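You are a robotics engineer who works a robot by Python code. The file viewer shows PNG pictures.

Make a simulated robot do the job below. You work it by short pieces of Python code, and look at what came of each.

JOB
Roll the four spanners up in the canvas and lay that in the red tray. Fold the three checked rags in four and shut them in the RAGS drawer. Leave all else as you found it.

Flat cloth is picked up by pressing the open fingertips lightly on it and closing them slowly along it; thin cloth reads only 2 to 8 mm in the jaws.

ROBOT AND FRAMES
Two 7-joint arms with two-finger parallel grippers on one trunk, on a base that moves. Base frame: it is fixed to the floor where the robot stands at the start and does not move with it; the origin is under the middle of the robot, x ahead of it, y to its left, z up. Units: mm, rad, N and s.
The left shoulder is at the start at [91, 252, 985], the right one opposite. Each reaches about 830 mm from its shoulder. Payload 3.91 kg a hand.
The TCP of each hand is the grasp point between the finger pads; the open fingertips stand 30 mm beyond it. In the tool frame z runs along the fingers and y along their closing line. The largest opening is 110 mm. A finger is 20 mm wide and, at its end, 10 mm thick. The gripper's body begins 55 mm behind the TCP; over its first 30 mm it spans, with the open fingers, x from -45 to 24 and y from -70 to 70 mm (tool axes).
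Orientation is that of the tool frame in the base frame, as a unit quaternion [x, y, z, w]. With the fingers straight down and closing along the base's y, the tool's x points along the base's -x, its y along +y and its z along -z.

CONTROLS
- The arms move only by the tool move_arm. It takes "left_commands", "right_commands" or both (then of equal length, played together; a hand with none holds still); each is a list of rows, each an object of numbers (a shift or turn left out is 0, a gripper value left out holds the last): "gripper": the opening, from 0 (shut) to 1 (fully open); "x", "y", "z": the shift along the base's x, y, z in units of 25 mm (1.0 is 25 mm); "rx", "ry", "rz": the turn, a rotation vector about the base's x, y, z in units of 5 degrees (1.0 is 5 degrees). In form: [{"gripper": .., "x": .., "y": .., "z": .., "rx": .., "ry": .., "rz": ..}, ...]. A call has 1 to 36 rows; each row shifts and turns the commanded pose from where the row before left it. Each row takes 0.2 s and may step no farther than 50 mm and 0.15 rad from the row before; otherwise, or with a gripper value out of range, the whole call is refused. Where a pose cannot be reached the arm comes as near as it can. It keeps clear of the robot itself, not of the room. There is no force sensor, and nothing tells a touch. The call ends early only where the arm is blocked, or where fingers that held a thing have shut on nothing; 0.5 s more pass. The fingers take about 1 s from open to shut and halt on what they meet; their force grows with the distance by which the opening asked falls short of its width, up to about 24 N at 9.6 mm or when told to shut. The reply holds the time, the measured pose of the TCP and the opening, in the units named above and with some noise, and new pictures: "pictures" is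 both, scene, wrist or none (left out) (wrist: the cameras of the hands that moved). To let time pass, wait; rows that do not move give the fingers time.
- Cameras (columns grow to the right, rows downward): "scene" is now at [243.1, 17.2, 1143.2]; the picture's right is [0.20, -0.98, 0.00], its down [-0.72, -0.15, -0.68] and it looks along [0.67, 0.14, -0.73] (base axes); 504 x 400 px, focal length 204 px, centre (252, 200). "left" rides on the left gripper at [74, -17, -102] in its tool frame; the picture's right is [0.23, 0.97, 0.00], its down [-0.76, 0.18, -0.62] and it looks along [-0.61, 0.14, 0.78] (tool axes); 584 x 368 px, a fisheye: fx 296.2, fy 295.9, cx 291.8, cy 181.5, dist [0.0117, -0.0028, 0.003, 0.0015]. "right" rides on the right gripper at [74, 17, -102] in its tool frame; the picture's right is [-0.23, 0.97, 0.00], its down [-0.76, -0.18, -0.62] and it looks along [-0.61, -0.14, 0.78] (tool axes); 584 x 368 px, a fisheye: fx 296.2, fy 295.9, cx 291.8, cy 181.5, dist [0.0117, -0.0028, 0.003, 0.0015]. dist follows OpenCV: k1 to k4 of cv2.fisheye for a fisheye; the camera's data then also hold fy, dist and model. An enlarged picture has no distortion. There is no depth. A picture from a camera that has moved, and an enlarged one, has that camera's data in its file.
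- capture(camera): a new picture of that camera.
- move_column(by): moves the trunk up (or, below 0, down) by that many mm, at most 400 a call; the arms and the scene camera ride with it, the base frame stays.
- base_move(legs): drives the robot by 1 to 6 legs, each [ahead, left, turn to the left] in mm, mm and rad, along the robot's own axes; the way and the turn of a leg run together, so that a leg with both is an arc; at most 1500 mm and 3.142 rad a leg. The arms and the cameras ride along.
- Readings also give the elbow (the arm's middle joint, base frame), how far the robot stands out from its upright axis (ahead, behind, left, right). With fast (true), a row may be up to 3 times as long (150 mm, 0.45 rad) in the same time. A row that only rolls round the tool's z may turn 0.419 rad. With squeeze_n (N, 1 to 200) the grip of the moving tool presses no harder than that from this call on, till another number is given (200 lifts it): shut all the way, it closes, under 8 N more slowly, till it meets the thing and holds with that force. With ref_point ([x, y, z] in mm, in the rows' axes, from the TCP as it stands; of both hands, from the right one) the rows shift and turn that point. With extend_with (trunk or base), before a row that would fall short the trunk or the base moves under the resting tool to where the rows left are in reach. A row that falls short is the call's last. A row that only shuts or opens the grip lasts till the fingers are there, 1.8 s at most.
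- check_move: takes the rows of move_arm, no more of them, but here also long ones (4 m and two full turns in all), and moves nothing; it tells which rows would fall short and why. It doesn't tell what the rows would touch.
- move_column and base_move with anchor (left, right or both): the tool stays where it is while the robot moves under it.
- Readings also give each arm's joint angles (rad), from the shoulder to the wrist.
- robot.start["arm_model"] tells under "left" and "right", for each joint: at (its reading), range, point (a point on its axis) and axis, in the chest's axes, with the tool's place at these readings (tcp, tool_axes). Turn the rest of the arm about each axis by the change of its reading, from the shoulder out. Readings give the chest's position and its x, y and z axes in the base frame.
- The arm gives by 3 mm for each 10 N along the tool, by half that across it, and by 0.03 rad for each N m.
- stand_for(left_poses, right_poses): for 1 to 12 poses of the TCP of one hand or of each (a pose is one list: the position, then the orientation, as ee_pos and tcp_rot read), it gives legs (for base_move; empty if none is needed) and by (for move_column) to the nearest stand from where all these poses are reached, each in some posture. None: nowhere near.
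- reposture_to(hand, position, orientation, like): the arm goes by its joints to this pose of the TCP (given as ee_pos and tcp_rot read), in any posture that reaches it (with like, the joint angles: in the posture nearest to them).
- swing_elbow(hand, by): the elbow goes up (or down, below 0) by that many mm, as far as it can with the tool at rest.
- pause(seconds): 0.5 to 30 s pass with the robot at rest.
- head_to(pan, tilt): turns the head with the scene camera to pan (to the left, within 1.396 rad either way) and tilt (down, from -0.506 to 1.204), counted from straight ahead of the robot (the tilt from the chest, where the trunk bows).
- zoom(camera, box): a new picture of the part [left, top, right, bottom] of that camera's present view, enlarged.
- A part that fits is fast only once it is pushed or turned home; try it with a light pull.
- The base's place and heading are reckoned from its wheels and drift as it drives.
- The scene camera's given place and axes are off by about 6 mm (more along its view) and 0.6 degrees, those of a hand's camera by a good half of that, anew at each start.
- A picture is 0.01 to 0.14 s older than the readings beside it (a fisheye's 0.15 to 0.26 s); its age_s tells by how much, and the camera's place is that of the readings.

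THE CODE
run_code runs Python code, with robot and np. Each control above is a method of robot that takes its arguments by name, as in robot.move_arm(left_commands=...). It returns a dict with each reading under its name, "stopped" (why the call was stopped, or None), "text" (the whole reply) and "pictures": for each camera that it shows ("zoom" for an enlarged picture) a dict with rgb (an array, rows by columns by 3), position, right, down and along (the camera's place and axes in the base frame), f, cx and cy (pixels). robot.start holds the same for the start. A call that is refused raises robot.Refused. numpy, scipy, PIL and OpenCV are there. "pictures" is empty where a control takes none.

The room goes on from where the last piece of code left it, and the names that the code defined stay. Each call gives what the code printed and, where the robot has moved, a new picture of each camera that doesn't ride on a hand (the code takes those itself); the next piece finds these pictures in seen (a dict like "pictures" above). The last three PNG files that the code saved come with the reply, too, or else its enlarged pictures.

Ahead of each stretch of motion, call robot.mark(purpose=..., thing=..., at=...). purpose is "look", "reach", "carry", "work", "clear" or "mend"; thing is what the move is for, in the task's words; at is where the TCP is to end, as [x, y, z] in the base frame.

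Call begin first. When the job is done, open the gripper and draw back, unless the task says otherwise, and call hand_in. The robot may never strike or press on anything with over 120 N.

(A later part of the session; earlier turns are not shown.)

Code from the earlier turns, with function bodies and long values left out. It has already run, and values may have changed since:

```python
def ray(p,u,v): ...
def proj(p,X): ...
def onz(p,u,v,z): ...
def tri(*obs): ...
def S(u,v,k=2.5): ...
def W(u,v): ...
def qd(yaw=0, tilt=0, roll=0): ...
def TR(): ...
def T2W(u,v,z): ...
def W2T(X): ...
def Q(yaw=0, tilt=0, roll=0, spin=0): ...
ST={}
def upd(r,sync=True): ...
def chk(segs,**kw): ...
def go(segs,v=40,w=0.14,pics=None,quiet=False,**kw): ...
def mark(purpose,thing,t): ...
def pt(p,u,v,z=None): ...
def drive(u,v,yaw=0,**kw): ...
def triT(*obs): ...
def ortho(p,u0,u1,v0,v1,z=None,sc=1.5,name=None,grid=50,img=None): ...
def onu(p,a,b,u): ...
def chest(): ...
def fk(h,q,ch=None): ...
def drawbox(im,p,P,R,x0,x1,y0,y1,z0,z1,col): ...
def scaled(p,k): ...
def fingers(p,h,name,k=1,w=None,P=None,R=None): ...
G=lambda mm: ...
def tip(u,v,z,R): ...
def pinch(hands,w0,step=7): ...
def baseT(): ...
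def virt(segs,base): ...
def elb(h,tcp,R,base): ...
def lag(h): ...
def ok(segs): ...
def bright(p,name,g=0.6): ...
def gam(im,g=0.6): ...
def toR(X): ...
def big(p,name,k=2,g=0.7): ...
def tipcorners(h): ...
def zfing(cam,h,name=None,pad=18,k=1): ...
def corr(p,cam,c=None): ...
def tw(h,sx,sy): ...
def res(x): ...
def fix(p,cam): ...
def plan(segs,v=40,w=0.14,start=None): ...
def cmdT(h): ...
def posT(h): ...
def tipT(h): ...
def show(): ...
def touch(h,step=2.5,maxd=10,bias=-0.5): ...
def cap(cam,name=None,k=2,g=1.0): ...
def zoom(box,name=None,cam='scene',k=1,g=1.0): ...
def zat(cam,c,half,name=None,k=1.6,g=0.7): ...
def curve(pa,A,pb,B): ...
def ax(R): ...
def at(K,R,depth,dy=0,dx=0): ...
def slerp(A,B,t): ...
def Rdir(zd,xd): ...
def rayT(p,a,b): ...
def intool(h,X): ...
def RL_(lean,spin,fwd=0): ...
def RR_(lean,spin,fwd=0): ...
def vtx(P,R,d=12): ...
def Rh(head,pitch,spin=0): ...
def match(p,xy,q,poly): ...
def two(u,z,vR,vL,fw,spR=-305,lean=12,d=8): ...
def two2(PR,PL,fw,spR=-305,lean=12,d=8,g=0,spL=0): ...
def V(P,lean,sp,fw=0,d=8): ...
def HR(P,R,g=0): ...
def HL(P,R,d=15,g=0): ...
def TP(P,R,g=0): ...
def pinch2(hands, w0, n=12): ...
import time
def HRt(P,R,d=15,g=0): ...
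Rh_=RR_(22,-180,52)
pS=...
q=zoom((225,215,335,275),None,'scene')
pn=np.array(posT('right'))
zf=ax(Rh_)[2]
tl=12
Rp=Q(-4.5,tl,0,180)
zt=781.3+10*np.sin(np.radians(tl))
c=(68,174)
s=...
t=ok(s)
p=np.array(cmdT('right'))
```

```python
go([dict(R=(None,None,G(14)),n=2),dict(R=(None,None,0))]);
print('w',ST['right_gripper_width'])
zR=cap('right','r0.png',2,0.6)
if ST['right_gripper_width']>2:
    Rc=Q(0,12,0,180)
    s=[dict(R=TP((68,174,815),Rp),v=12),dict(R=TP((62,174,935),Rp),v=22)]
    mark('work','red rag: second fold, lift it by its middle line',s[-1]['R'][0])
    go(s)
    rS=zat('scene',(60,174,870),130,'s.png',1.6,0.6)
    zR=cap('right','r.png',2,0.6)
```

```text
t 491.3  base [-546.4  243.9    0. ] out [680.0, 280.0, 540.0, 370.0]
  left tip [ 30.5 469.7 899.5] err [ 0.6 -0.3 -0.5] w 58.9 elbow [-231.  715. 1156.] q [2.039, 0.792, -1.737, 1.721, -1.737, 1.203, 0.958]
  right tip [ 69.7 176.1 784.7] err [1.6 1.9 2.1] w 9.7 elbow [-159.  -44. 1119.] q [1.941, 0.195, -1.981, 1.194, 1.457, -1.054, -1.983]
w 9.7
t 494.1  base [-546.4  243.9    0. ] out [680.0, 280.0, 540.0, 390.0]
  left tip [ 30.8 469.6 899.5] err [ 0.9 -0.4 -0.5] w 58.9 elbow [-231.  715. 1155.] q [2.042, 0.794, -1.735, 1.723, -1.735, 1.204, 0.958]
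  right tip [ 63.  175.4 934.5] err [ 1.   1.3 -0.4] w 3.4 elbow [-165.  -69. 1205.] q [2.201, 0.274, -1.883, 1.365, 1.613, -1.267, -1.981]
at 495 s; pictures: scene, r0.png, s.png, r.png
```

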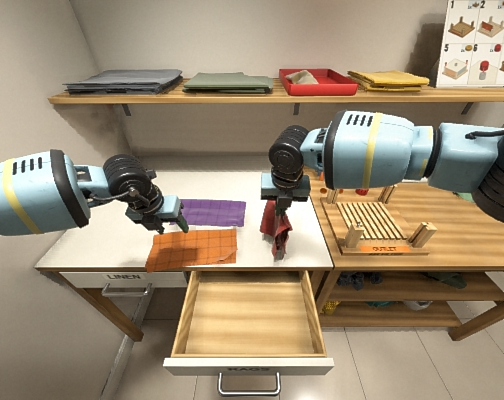

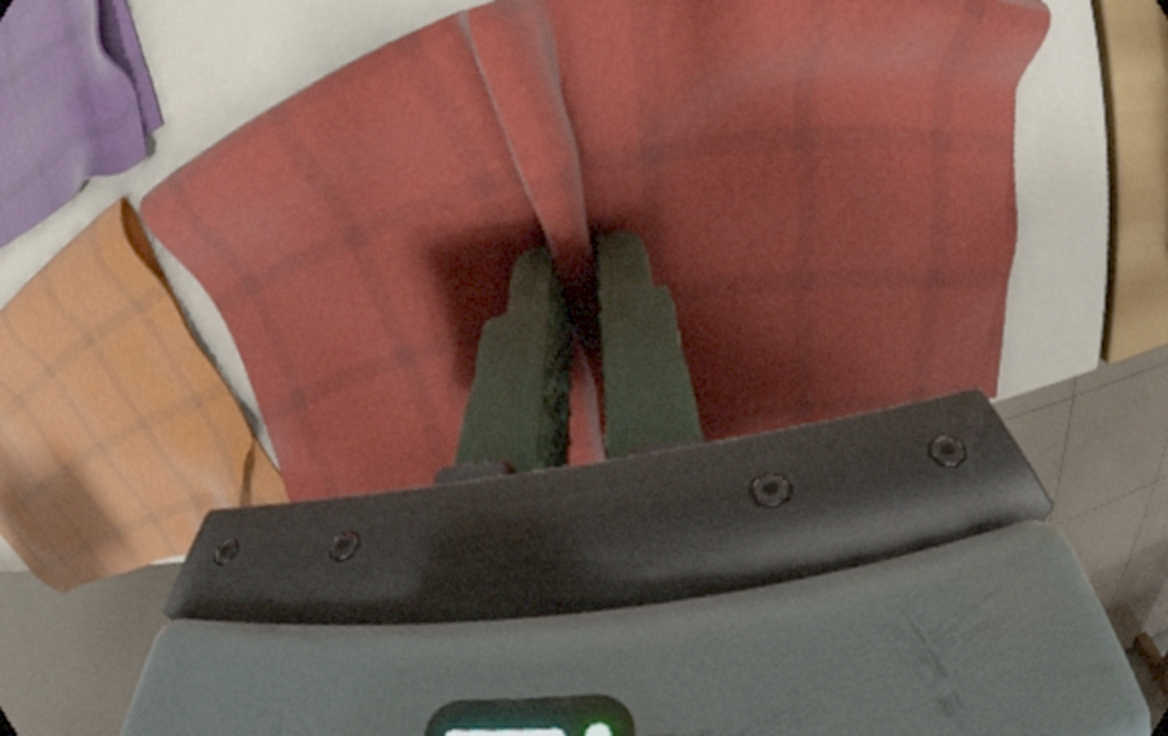

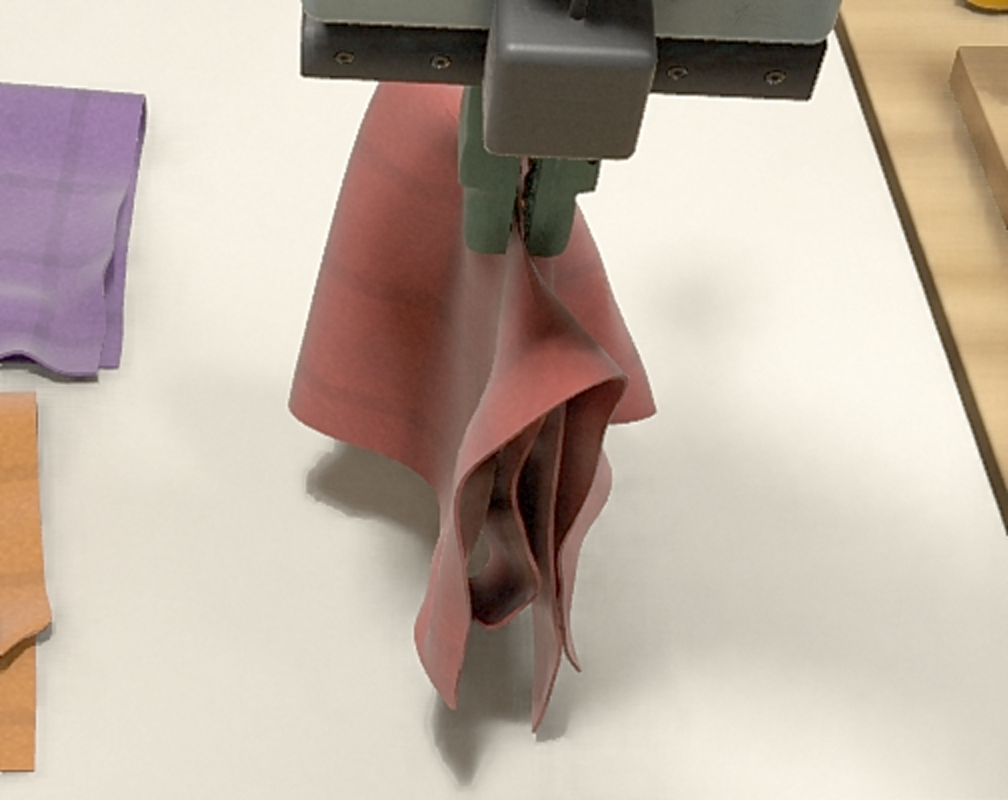

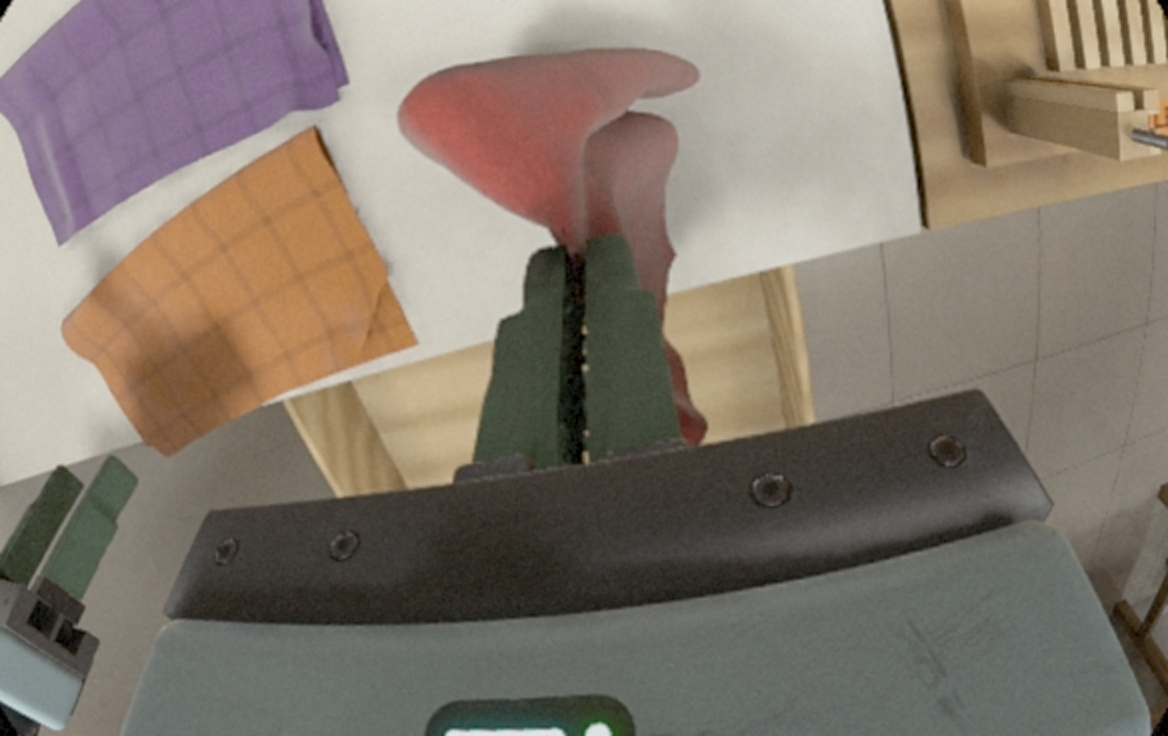

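```python
pL=cap('left','l.png',2,0.6)
zR=zoom((180,0,380,200),'r.png','right',1.6,0.55)
rS=zat('scene',(50,174,860),100,'s.png',1.6,0.55)
print(ST['right_gripper_width'],ST['left_joint angles'])
```

```text
3.4 [2.042, 0.794, -1.735, 1.723, -1.735, 1.204, 0.958]
at 495 s; pictures: l.png, r.png, s.png
```

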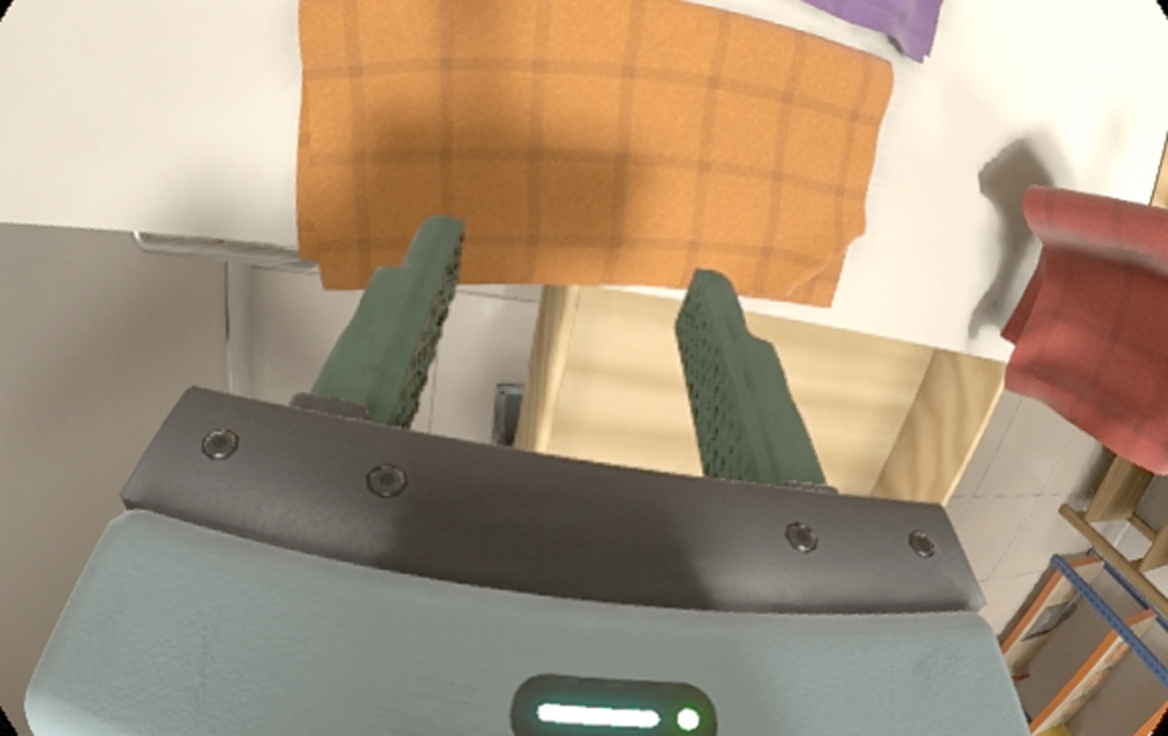

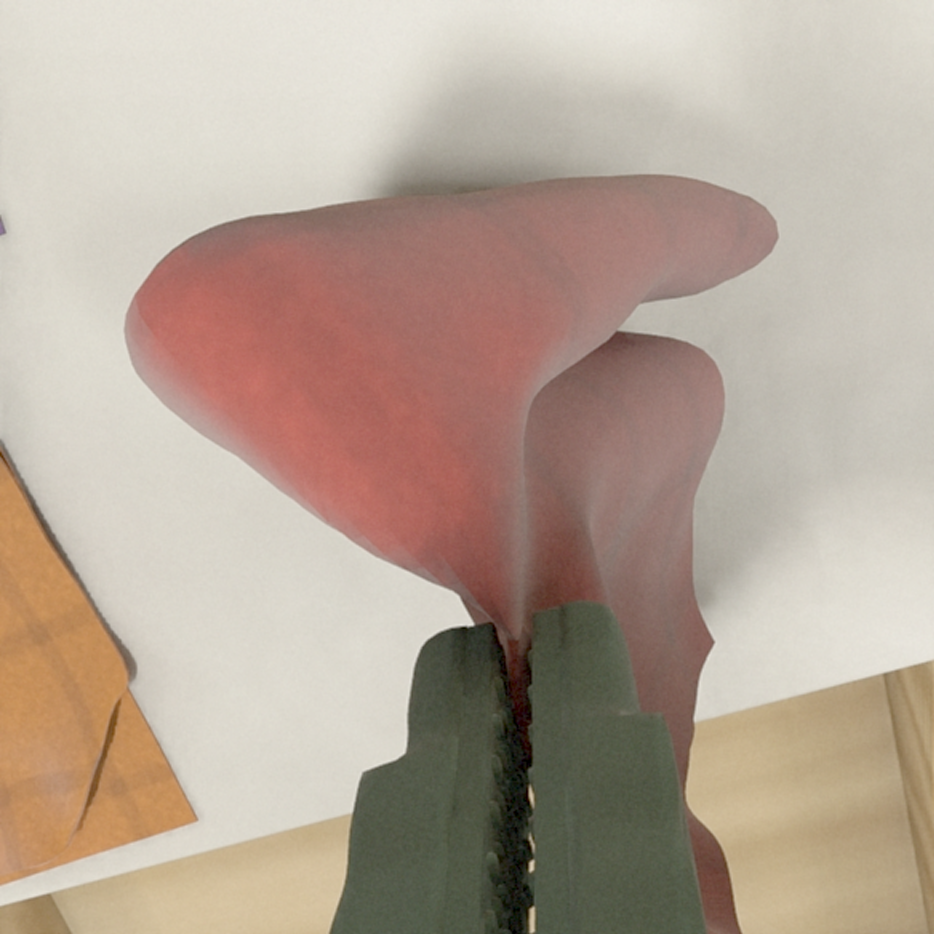

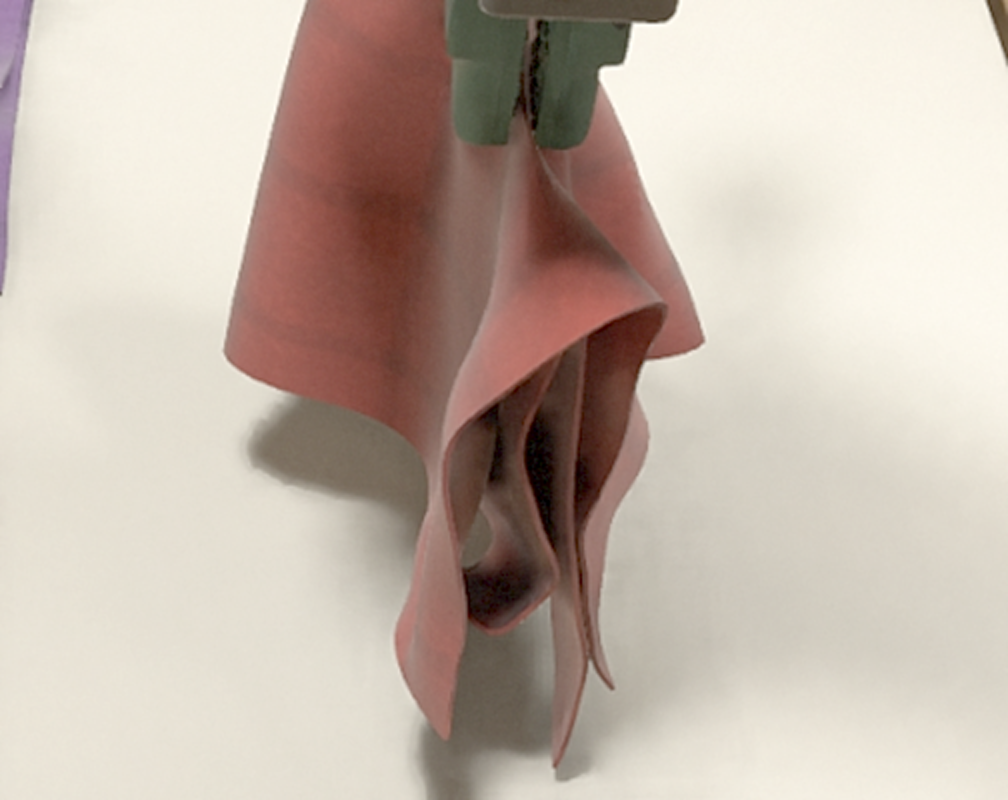

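```python
for spl in (50,70,85):
  s=[dict(R=TP((50,172,975),RR_(5,-190,8)),L=TP((20,460,930),RL_(35,-45,8),G(45))),
     dict(R=TP((30,180,1000),RR_(15,-90,3)),L=TP((15,420,940),RL_(65,10,0),G(42))),
     dict(R=TP((15,185,1000),RR_(30,0,0)),L=TP((15,345,940),RL_(85,spl,0),G(42)))]
  s2=[dict(L=TP((15,235,940),RL_(85,spl,0),G(42))),dict(L=TP((15,258,1005),RL_(70,spl,0),0))]
  ld=[dict(R=TP((-170,185,880),RR_(30,0,0)),L=TP((-170,258,885),RL_(55,spl*.8,0))),dict(R=TP((-195,185,800),RR_(30,0,0)),L=TP((-195,258,803),RL_(45,spl*.5,0))),dict(R=TP((-85,185,680),RR_(30,0,0)),L=TP((-85,258,680),RL_(40,0,0)))]
  print(spl,ok(s)[:200],'|',ok(s+s2)[:200],'|',ok(s+s2+ld)[:200])
```

```text
50 every row is in reach | every row is in reach | every row is in reach
70 every row is in reach | every row is in reach | every row is in reach
85 every row is in reach | every row is in reach | every row is in reach
at 495 s; pictures: scene
```

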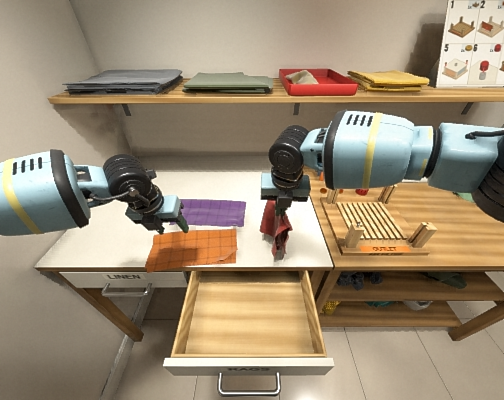

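```python
spl=70
s=[dict(R=TP((50,172,975),RR_(5,-190,8)),L=TP((20,460,930),RL_(35,-45,8),G(45))),
   dict(R=TP((30,180,1000),RR_(15,-90,3)),L=TP((15,420,940),RL_(65,10,0),G(42))),
   dict(R=TP((15,185,1000),RR_(30,0,0)),L=TP((15,325,945),RL_(85,spl,0),G(42)))]
mark('mend','red rag: take the other end of the fold line',(15,260,940))
go(s,v=30)
time.sleep(1.5)
pS=zat('scene',(15,215,930),130,'s.png',1.6,0.55)
pL=cap('left','l.png',2,0.6)
pR=cap('right','r.png',2,0.6)
```

```text
t 503.4  base [-546.4  243.9    0. ] out [620.0, 280.0, 500.0, 470.0]
  left tip [ 15.9 324.8 944.7] err [ 0.9 -0.2 -0.2] w 42.2 elbow [-266.  669.  970.] q [1.243, 0.606, -0.855, 1.342, -0.761, 1.077, -2.697]
  right tip [  17.6  185.6 1000.2] err [2.4 0.4 0.1] w 3.4 elbow [-200. -141. 1252.] q [2.381, 0.497, -2.042, 1.499, 2.335, -0.939, 2.271]
at 505 s; pictures: scene, s.png, l.png, r.png
```

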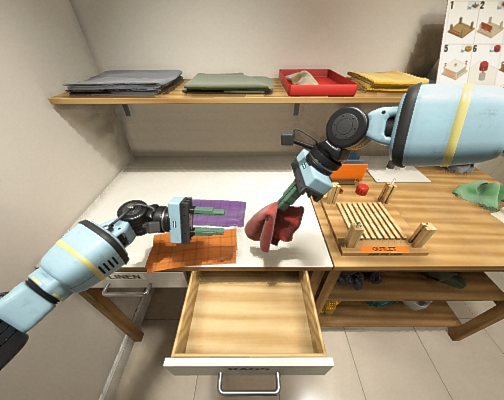

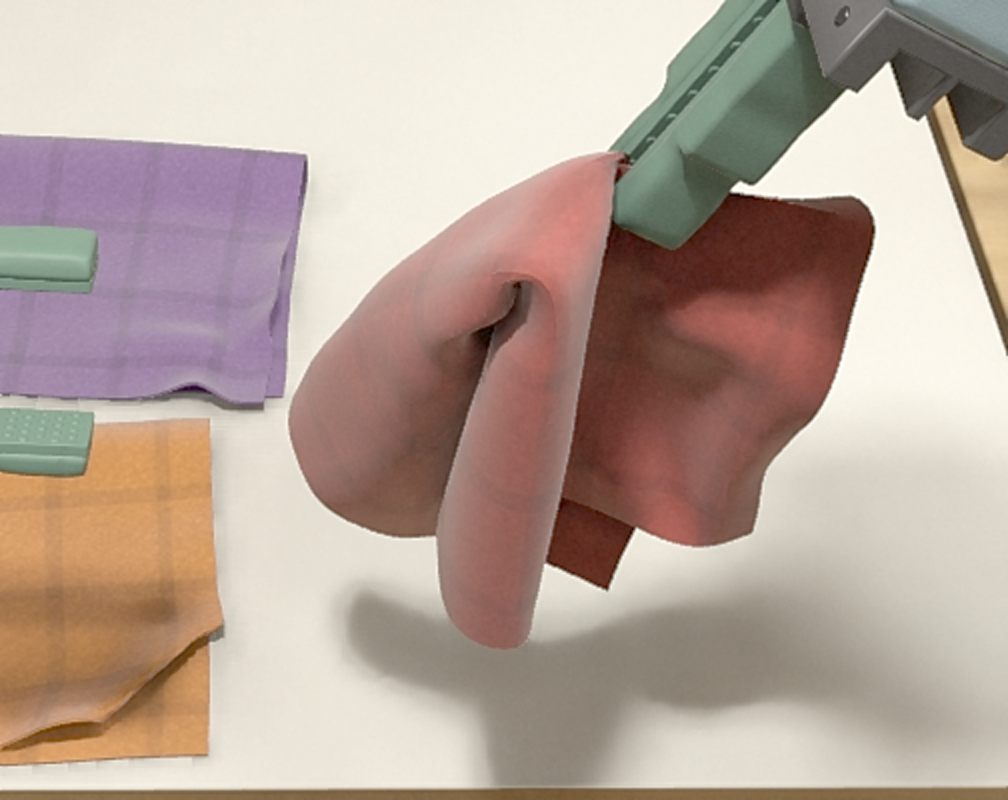

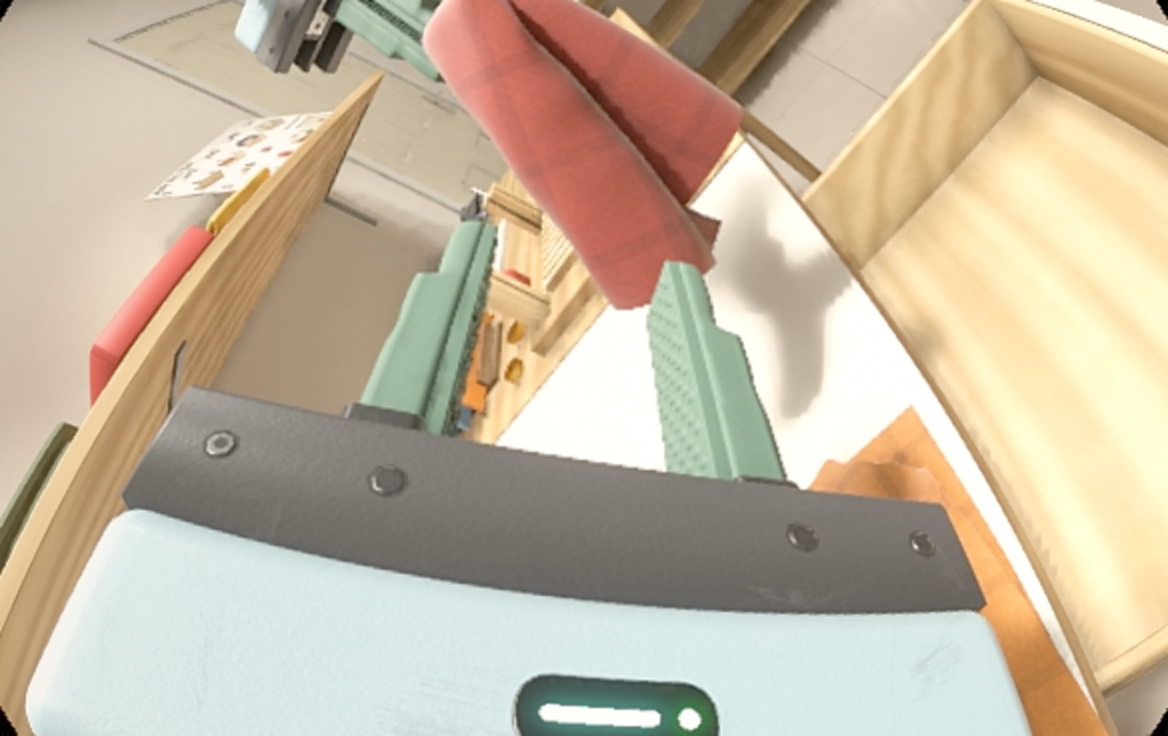

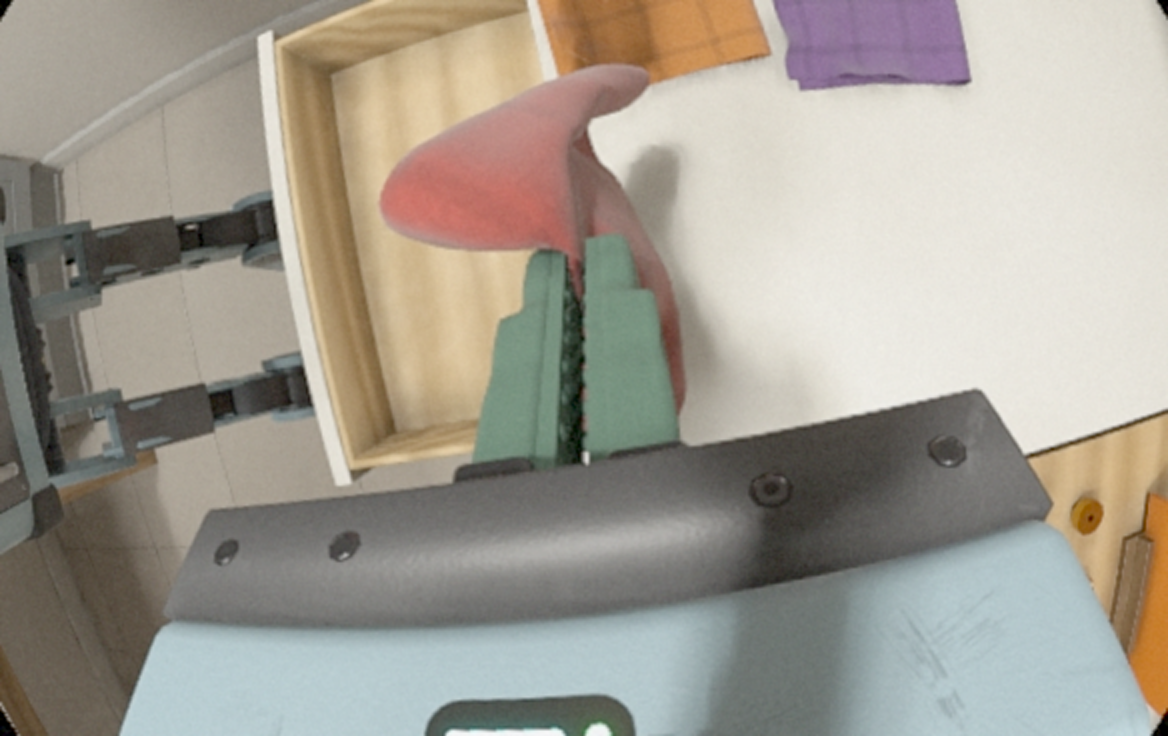

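```python
print('pucker',triT((pS,515,285),(pL,515,5)))
print('corner',triT((pS,608,589),(pL,720,222)))
print('near lobe',triT((pS,515,647),(pL,742,112),(pR,385,200)))
print('far lobe',triT((pS,292,420),(pL,618,307),(pR,640,70)))
zL=zoom((200,0,390,170),'l.png','left',1.6,0.55)
zS=zat('scene',(15,225,965),60,'s.png',1.6,0.5)
zR=zoom((180,10,360,190),'r.png','right',1.6,0.55)
```

```text
pucker (array([-16.6, 218.1, 995.3]), [8.0, 8.0])
corner (array([ 20.5, 182.1, 841.5]), [1.3, 1.3])
near lobe (array([-51.7, 230.1, 908.7]), [14.2, 20.0, 20.7])
far lobe (array([ 45.3, 273.1, 898.5]), [5.5, 4.0, 2.7])
at 505 s; pictures: l.png, s.png, r.png
```

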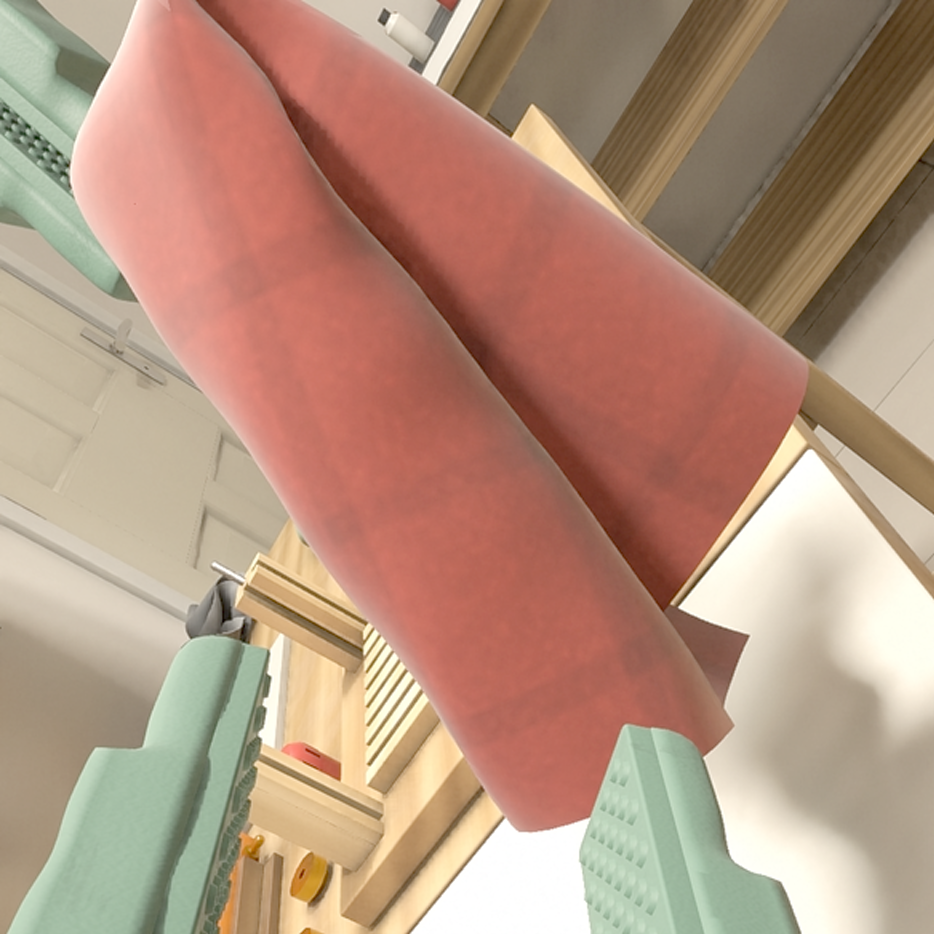

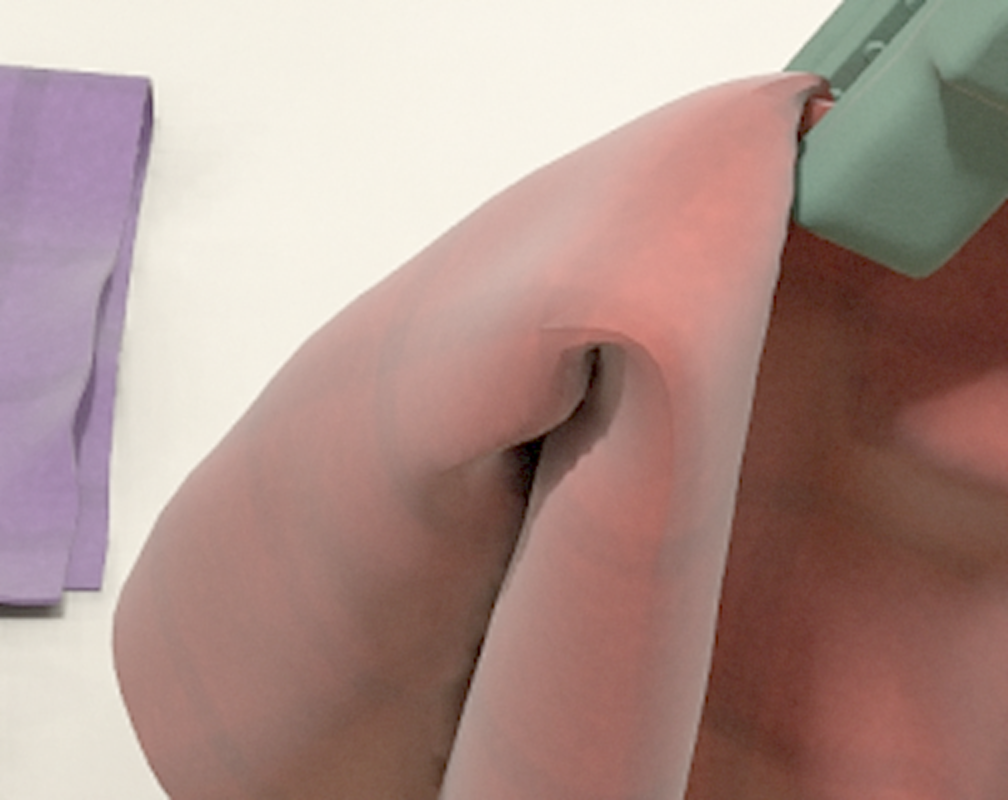

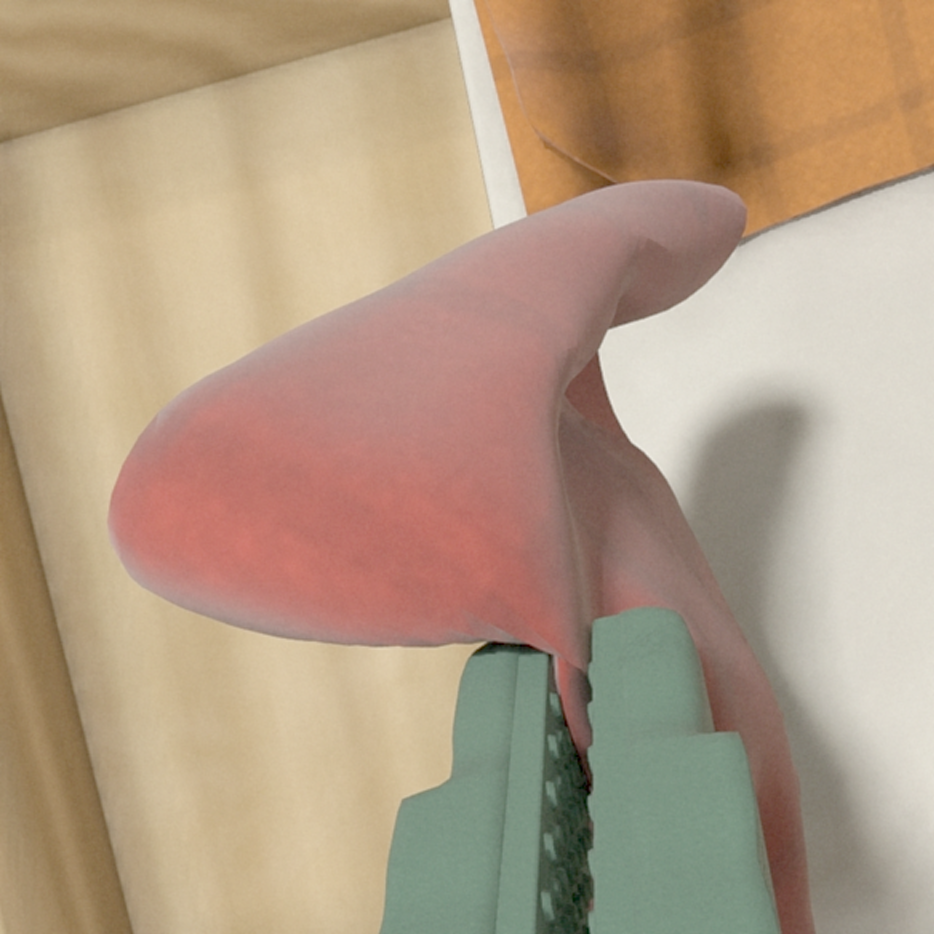

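```python
K,e=triT((pS,608,589),(zL,748,634));print(K,e)
zS=zat('scene',K+[0,0,20],60,'s.png',1.6,0.45)
for xy in [(635,528),(622,558)]: print(xy,match(pS,xy,zL,[(748,634),(675,607)]),match(pS,xy,zL,[(748,634),(724,700)]))
for xy in [(548,565),(578,577)]: print(xy,match(pS,xy,zL,[(748,634),(675,607)]),match(pS,xy,zL,[(748,634),(724,700)]))
print('far lobe hem',pt(zL,733,727,880),pt(zL,520,830,900))
```

```text
[ 19.9 182.2 841. ] [2.1, 2.1]
(635, 528) (np.float64(3.5), array([ 26.9, 175. , 858.7]), array([675., 607.])) (np.float64(7.4), array([ 44.2, 171.5, 830.9]), array([724., 700.]))
(622, 558) (np.float64(0.1), array([ 22.8, 178.6, 855.2]), array([686., 611.])) (np.float64(2.6), array([ 39.7, 175.3, 829.7]), array([724., 700.]))
(548, 565) (np.float64(0.1), array([ 15.9, 201.2, 861.1]), array([708., 619.])) (np.float64(0.1), array([ 30.4, 199.2, 842.4]), array([724., 700.]))
(578, 577) (np.float64(0.1), array([ 17.7, 191.9, 853.1]), array([719., 623.])) (np.float64(0.0), array([ 28.9, 190.1, 838.6]), array([730., 684.]))
far lobe hem [ 11.6 270.  880. ] [ 49.2 270.3 900. ]
at 505 s; pictures: s.png
```

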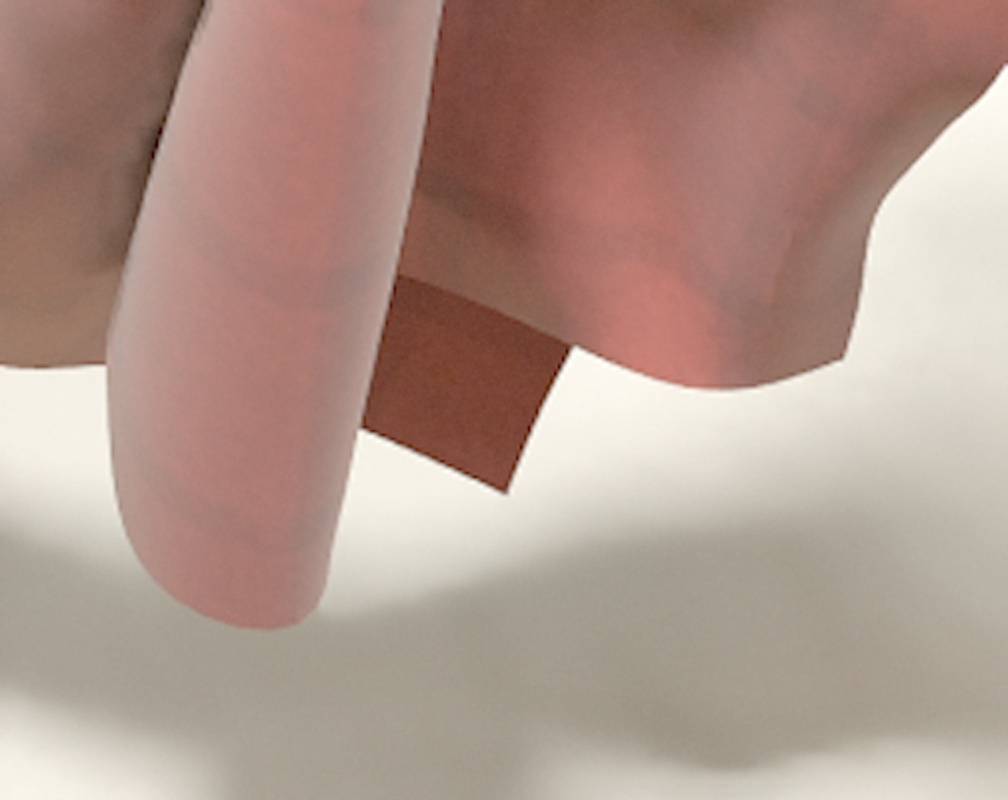

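```python
Rl=Rh(-88,10)
s=[dict(R=TP((35,215,1050),RR_(15,-90,3)),L=TP((35,380,940),RL_(82,35,0),G(36))),
   dict(R=TP((55,250,1090),RR_(8,-180,3)),L=TP((55,355,940),Rl,G(32)))]
t=ok(s);print(t)
if t.startswith('every'):
    mark('mend','red rag: take a true corner',(55,280,935))
    go(s,v=30)
    time.sleep(1.5)
    pS=zat('scene',(55,265,990),120,'s.png',1.6,0.5)
    zL=zoom((200,0,390,170),'l.png','left',1.6,0.55)
```

```text
every row is in reach
t 509.7  base [-546.4  243.9    0. ] out [660.0, 280.0, 500.0, 320.0]
  left tip [ 56.2 354.2 939.9] err [ 1.3 -0.8 -0. ] w 33.2 elbow [-239.  677. 1015.] q [1.457, 0.644, -1.108, 1.166, -0.599, 1.091, -1.566]
  right tip [  56.6  251.8 1089.7] err [ 1.6  1.8 -0.3] w 3.3 elbow [-172.    0. 1258.] q [2.344, 0.07, -1.681, 0.96, 1.937, -1.55, -0.686]
at 511 s; pictures: scene, s.png, l.png
```

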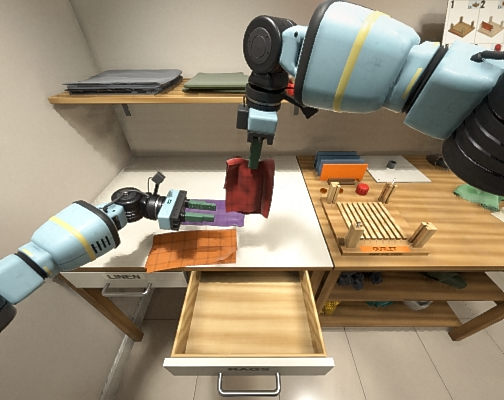

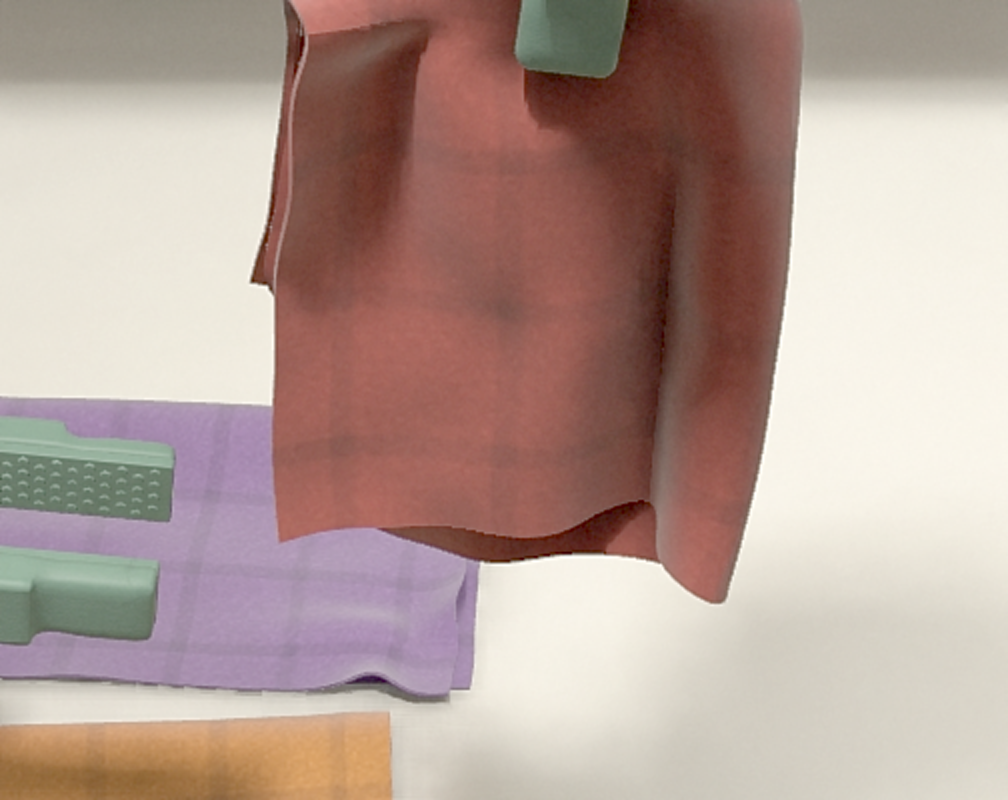

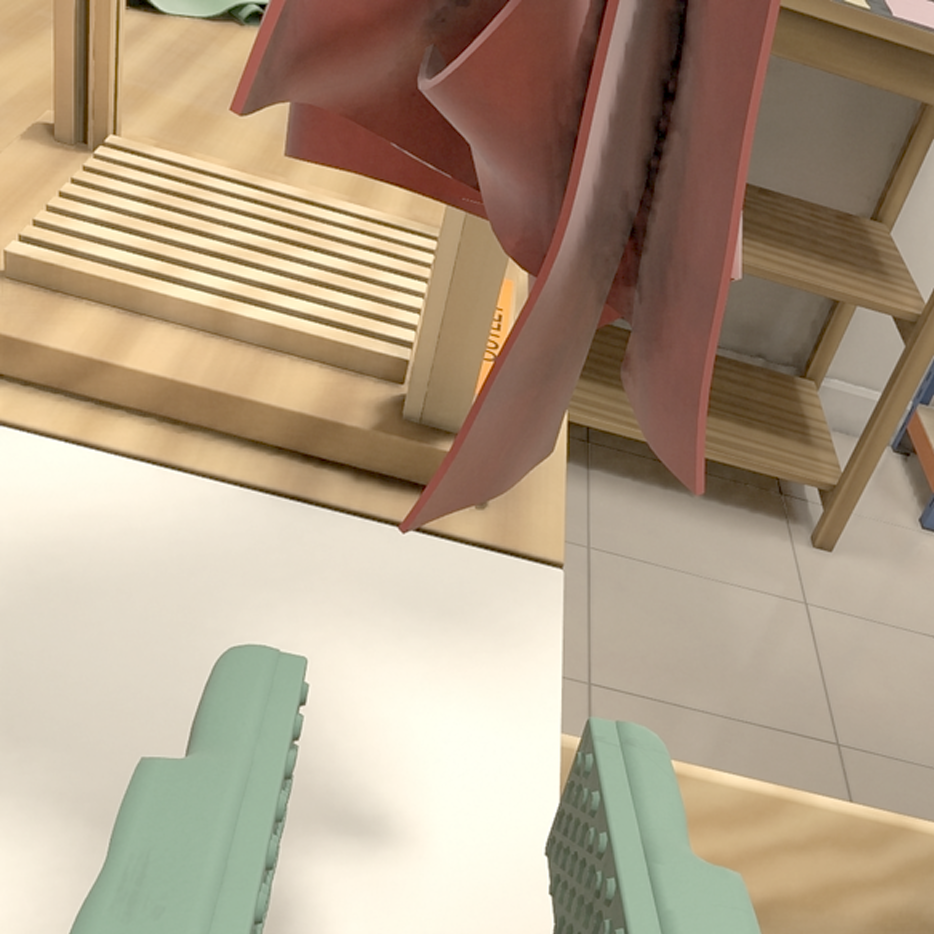

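```python
Y,e=triT((pS,280,541),(zL,698,493));print(Y,e,intool('left',Y))
bl=[(698,493),(665,465),(640,425),(622,370)]
for xy in [(320,531),(370,527),(430,526)]: print(xy,match(pS,xy,zL,bl))
el=[(698,493),(703,390),(730,250),(778,0)]
for xy in [(274,480),(273,400)]: print(xy,match(pS,xy,zL,el))
print('Z',pt(zL,403,530,935),pt(zL,403,530,945),pt(zL,550,450,945))
print('X',triT((pS,251,282),(zL,235,112)))
```

```text
[ 30.8 321.8 966.4] [1.6, 1.6] [31.6 26.5 26.4]
(320, 531) (np.float64(0.0), array([ 36.4, 312. , 966.2]), array([648., 437.]))
(370, 527) (np.float64(0.0), array([ 38.3, 300.1, 965.8]), array([631., 398.]))
(430, 526) (np.float64(0.8), array([ 39.2, 285.9, 964.2]), array([622., 370.]))
(274, 480) (np.float64(0.0), array([ 34.9, 321.4, 984.1]), array([714., 334.]))
(273, 400) (np.float64(0.2), array([  38.8,  320. , 1005.8]), array([756., 112.]))
Z [ 65.5 296.1 935. ] [ 65.7 313.6 945. ] [ 44.5 277.6 945. ]
X (array([ 92.3, 332.1, 997.3]), [1.7, 1.7])
at 511 s; pictures: none, as the robot has not moved
```

```python
Rg=Rh(-80,10)
s=[dict(L=(at(Y+[1,0,0],Rg,-16,0,3),Rg,G(26)),v=14),dict(L=(at(Y+[1,0,0],Rg,15,0,3),Rg,G(26)),v=12)]
t=ok(s);print(t)
if t.startswith('every'):
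    mark('reach','red rag, true corner',s[-1]['L'][0])
    go(s+[dict(L=(None,None,0))])
    zL=zoom((215,30,385,180),'l.png','left',1.6,0.6)
    pS=zat('scene',(45,300,990),90,'s.png',1.6,0.5)
```

```text
every row is in reach
t 513.9  base [-546.4  243.9    0. ] out [650.0, 280.0, 530.0, 320.0]
  left tip [ 35.8 305.9 966.5] err [ 1.5 -0.8 -0.2] w 1.9 elbow [-253.  698. 1022.] q [1.452, 0.723, -1.169, 1.504, -0.663, 0.709, -1.384]
  right tip [  56.6  251.7 1089.8] err [ 1.6  1.7 -0.2] w 3.3 elbow [-172.    0. 1259.] q [2.339, 0.07, -1.682, 0.962, 1.937, -1.546, -0.682]
at 515 s; pictures: scene, l.png, s.png
```

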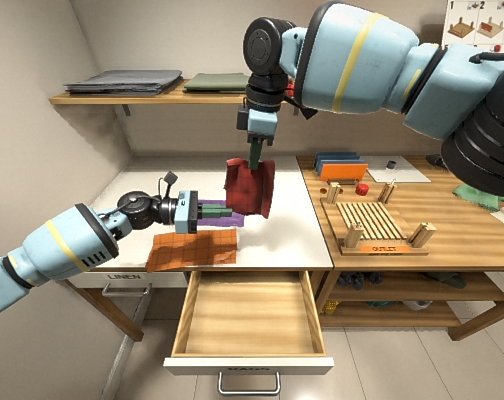

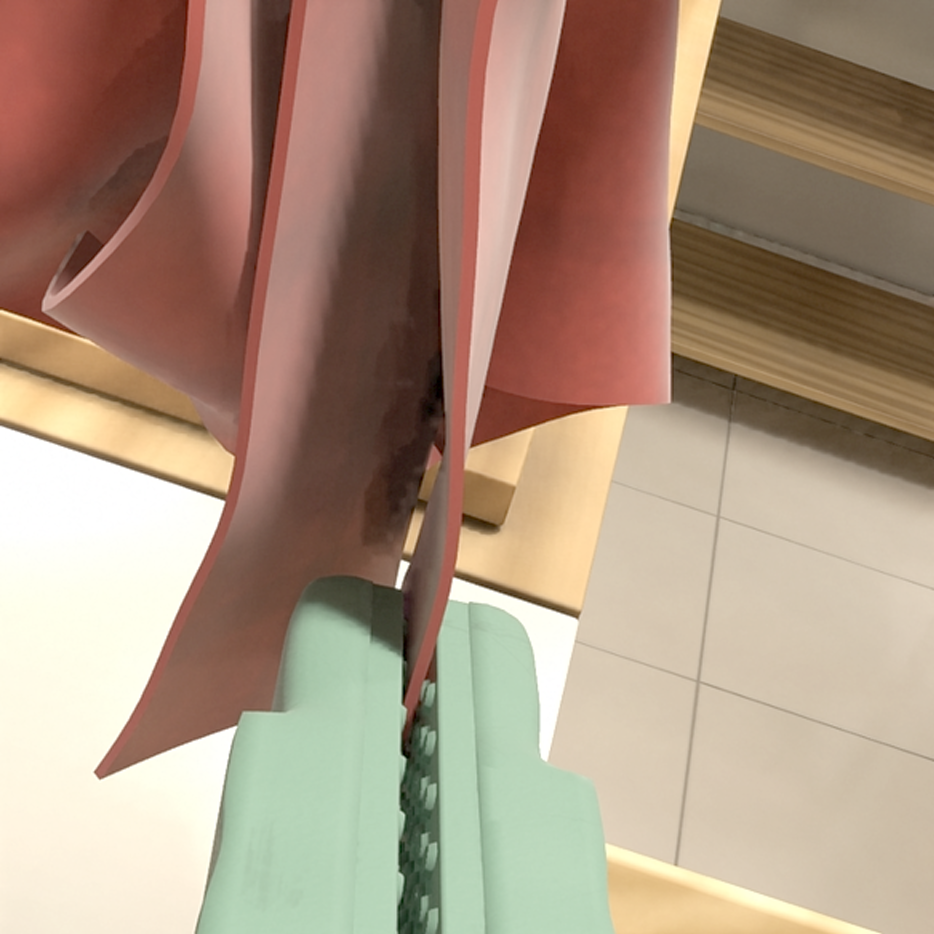

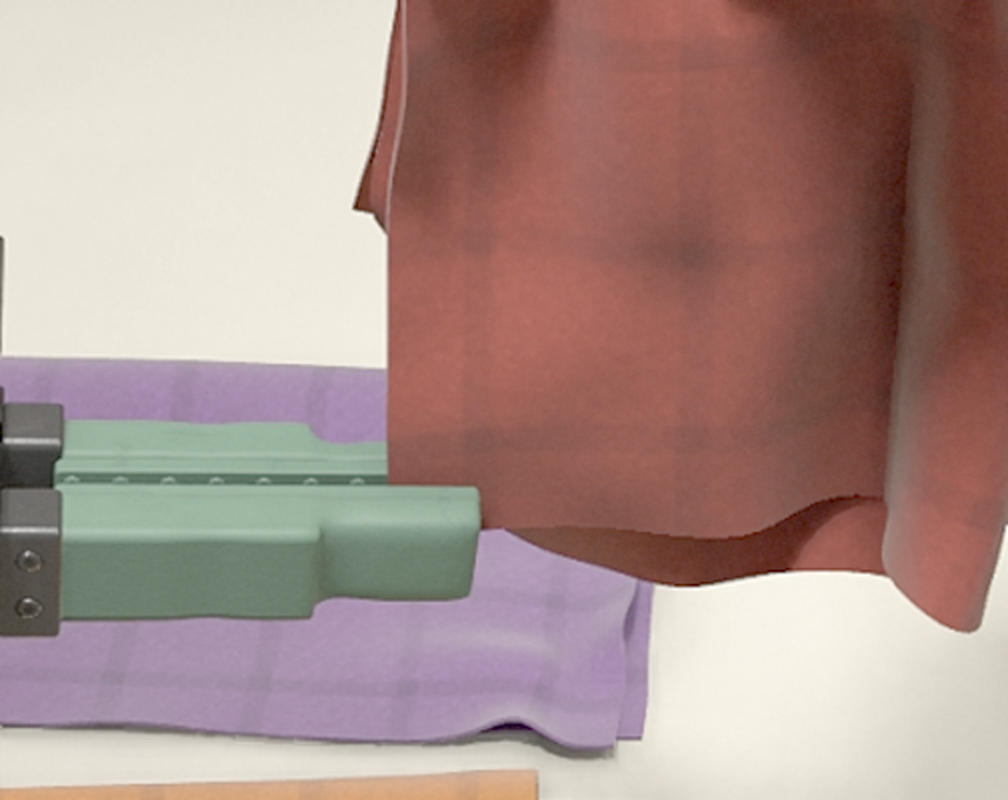

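```python
s=[dict(L=HL((40,365,1030),Rh(-85,22)),R=TP((50,250,1110),RR_(10,-175,3))),
   dict(L=HL((42,375,1130),Rh(-88,38)),R=TP((48,250,1125),RR_(14,-160,3))),
   dict(L=HL((45,355,1198),RL_(35,0,3)),R=TP((45,255,1110),RR_(25,-140,3)))]
s2=[dict(R=(None,None,G(30)),n=1),dict(R=TP((45,205,1120),RR_(35,-110,0),G(34)),L=HL((45,345,1200),RL_(26,0,4)),v=22),
    dict(R=TP((45,165,1030),RR_(55,-50,0),G(34)),L=HL((45,340,1200),RL_(15,0,5)),v=25),dict(R=TP((45,175,960),RR_(72,0,0),G(34)),v=25)]
t=ok(s+s2);print(t)
if t.startswith('every'):
    mark('mend','red rag: hang it open from a true corner',s[-1]['L'][0])
    go(s,v=30)
    mark('reach','red rag, second corner',(45,250,950))
    go(s2,v=22)
    time.sleep(2.4)
    pS=zat('scene',(45,310,1030),210,'s.png',1.6,0.55)
    pL=cap('left','l.png',2,0.6)
    pR=cap('right','r.png',2,0.6)
```

```text
every row is in reach
t 518.0  base [-546.4  243.9    0. ] out [650.0, 280.0, 460.0, 380.0]
  left tip [  47.1  345.4 1184.3] err [ 1.4 -1.  -1.4] w 1.9 elbow [-199.  636. 1251.] q [2.327, 0.513, -1.443, 1.18, -1.0, 1.478, -0.812]
  right tip [  47.1  256.  1110.3] err [2.1 0.9 0.2] w 3.4 elbow [-174.  -62. 1252.] q [2.321, 0.258, -1.616, 1.159, 2.065, -1.344, 0.016]
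t 523.7  base [-546.4  243.9    0. ] out [650.0, 280.0, 400.0, 500.0]
  left tip [  47.8  334.9 1184. ] err [ 1.7 -1.2 -1.5] w 1.9 elbow [-192.  578. 1290.] q [2.45, 0.328, -1.566, 1.07, -1.143, 1.649, -0.761]
  right tip [ 47.2 176.3 959.9] err [ 2.3  1.2 -0.2] w 33.4 elbow [-225. -183. 1050.] q [1.614, 0.648, -1.286, 1.279, 2.492, -0.995, 1.712]
at 528 s; pictures: scene, s.png, l.png, r.png
```

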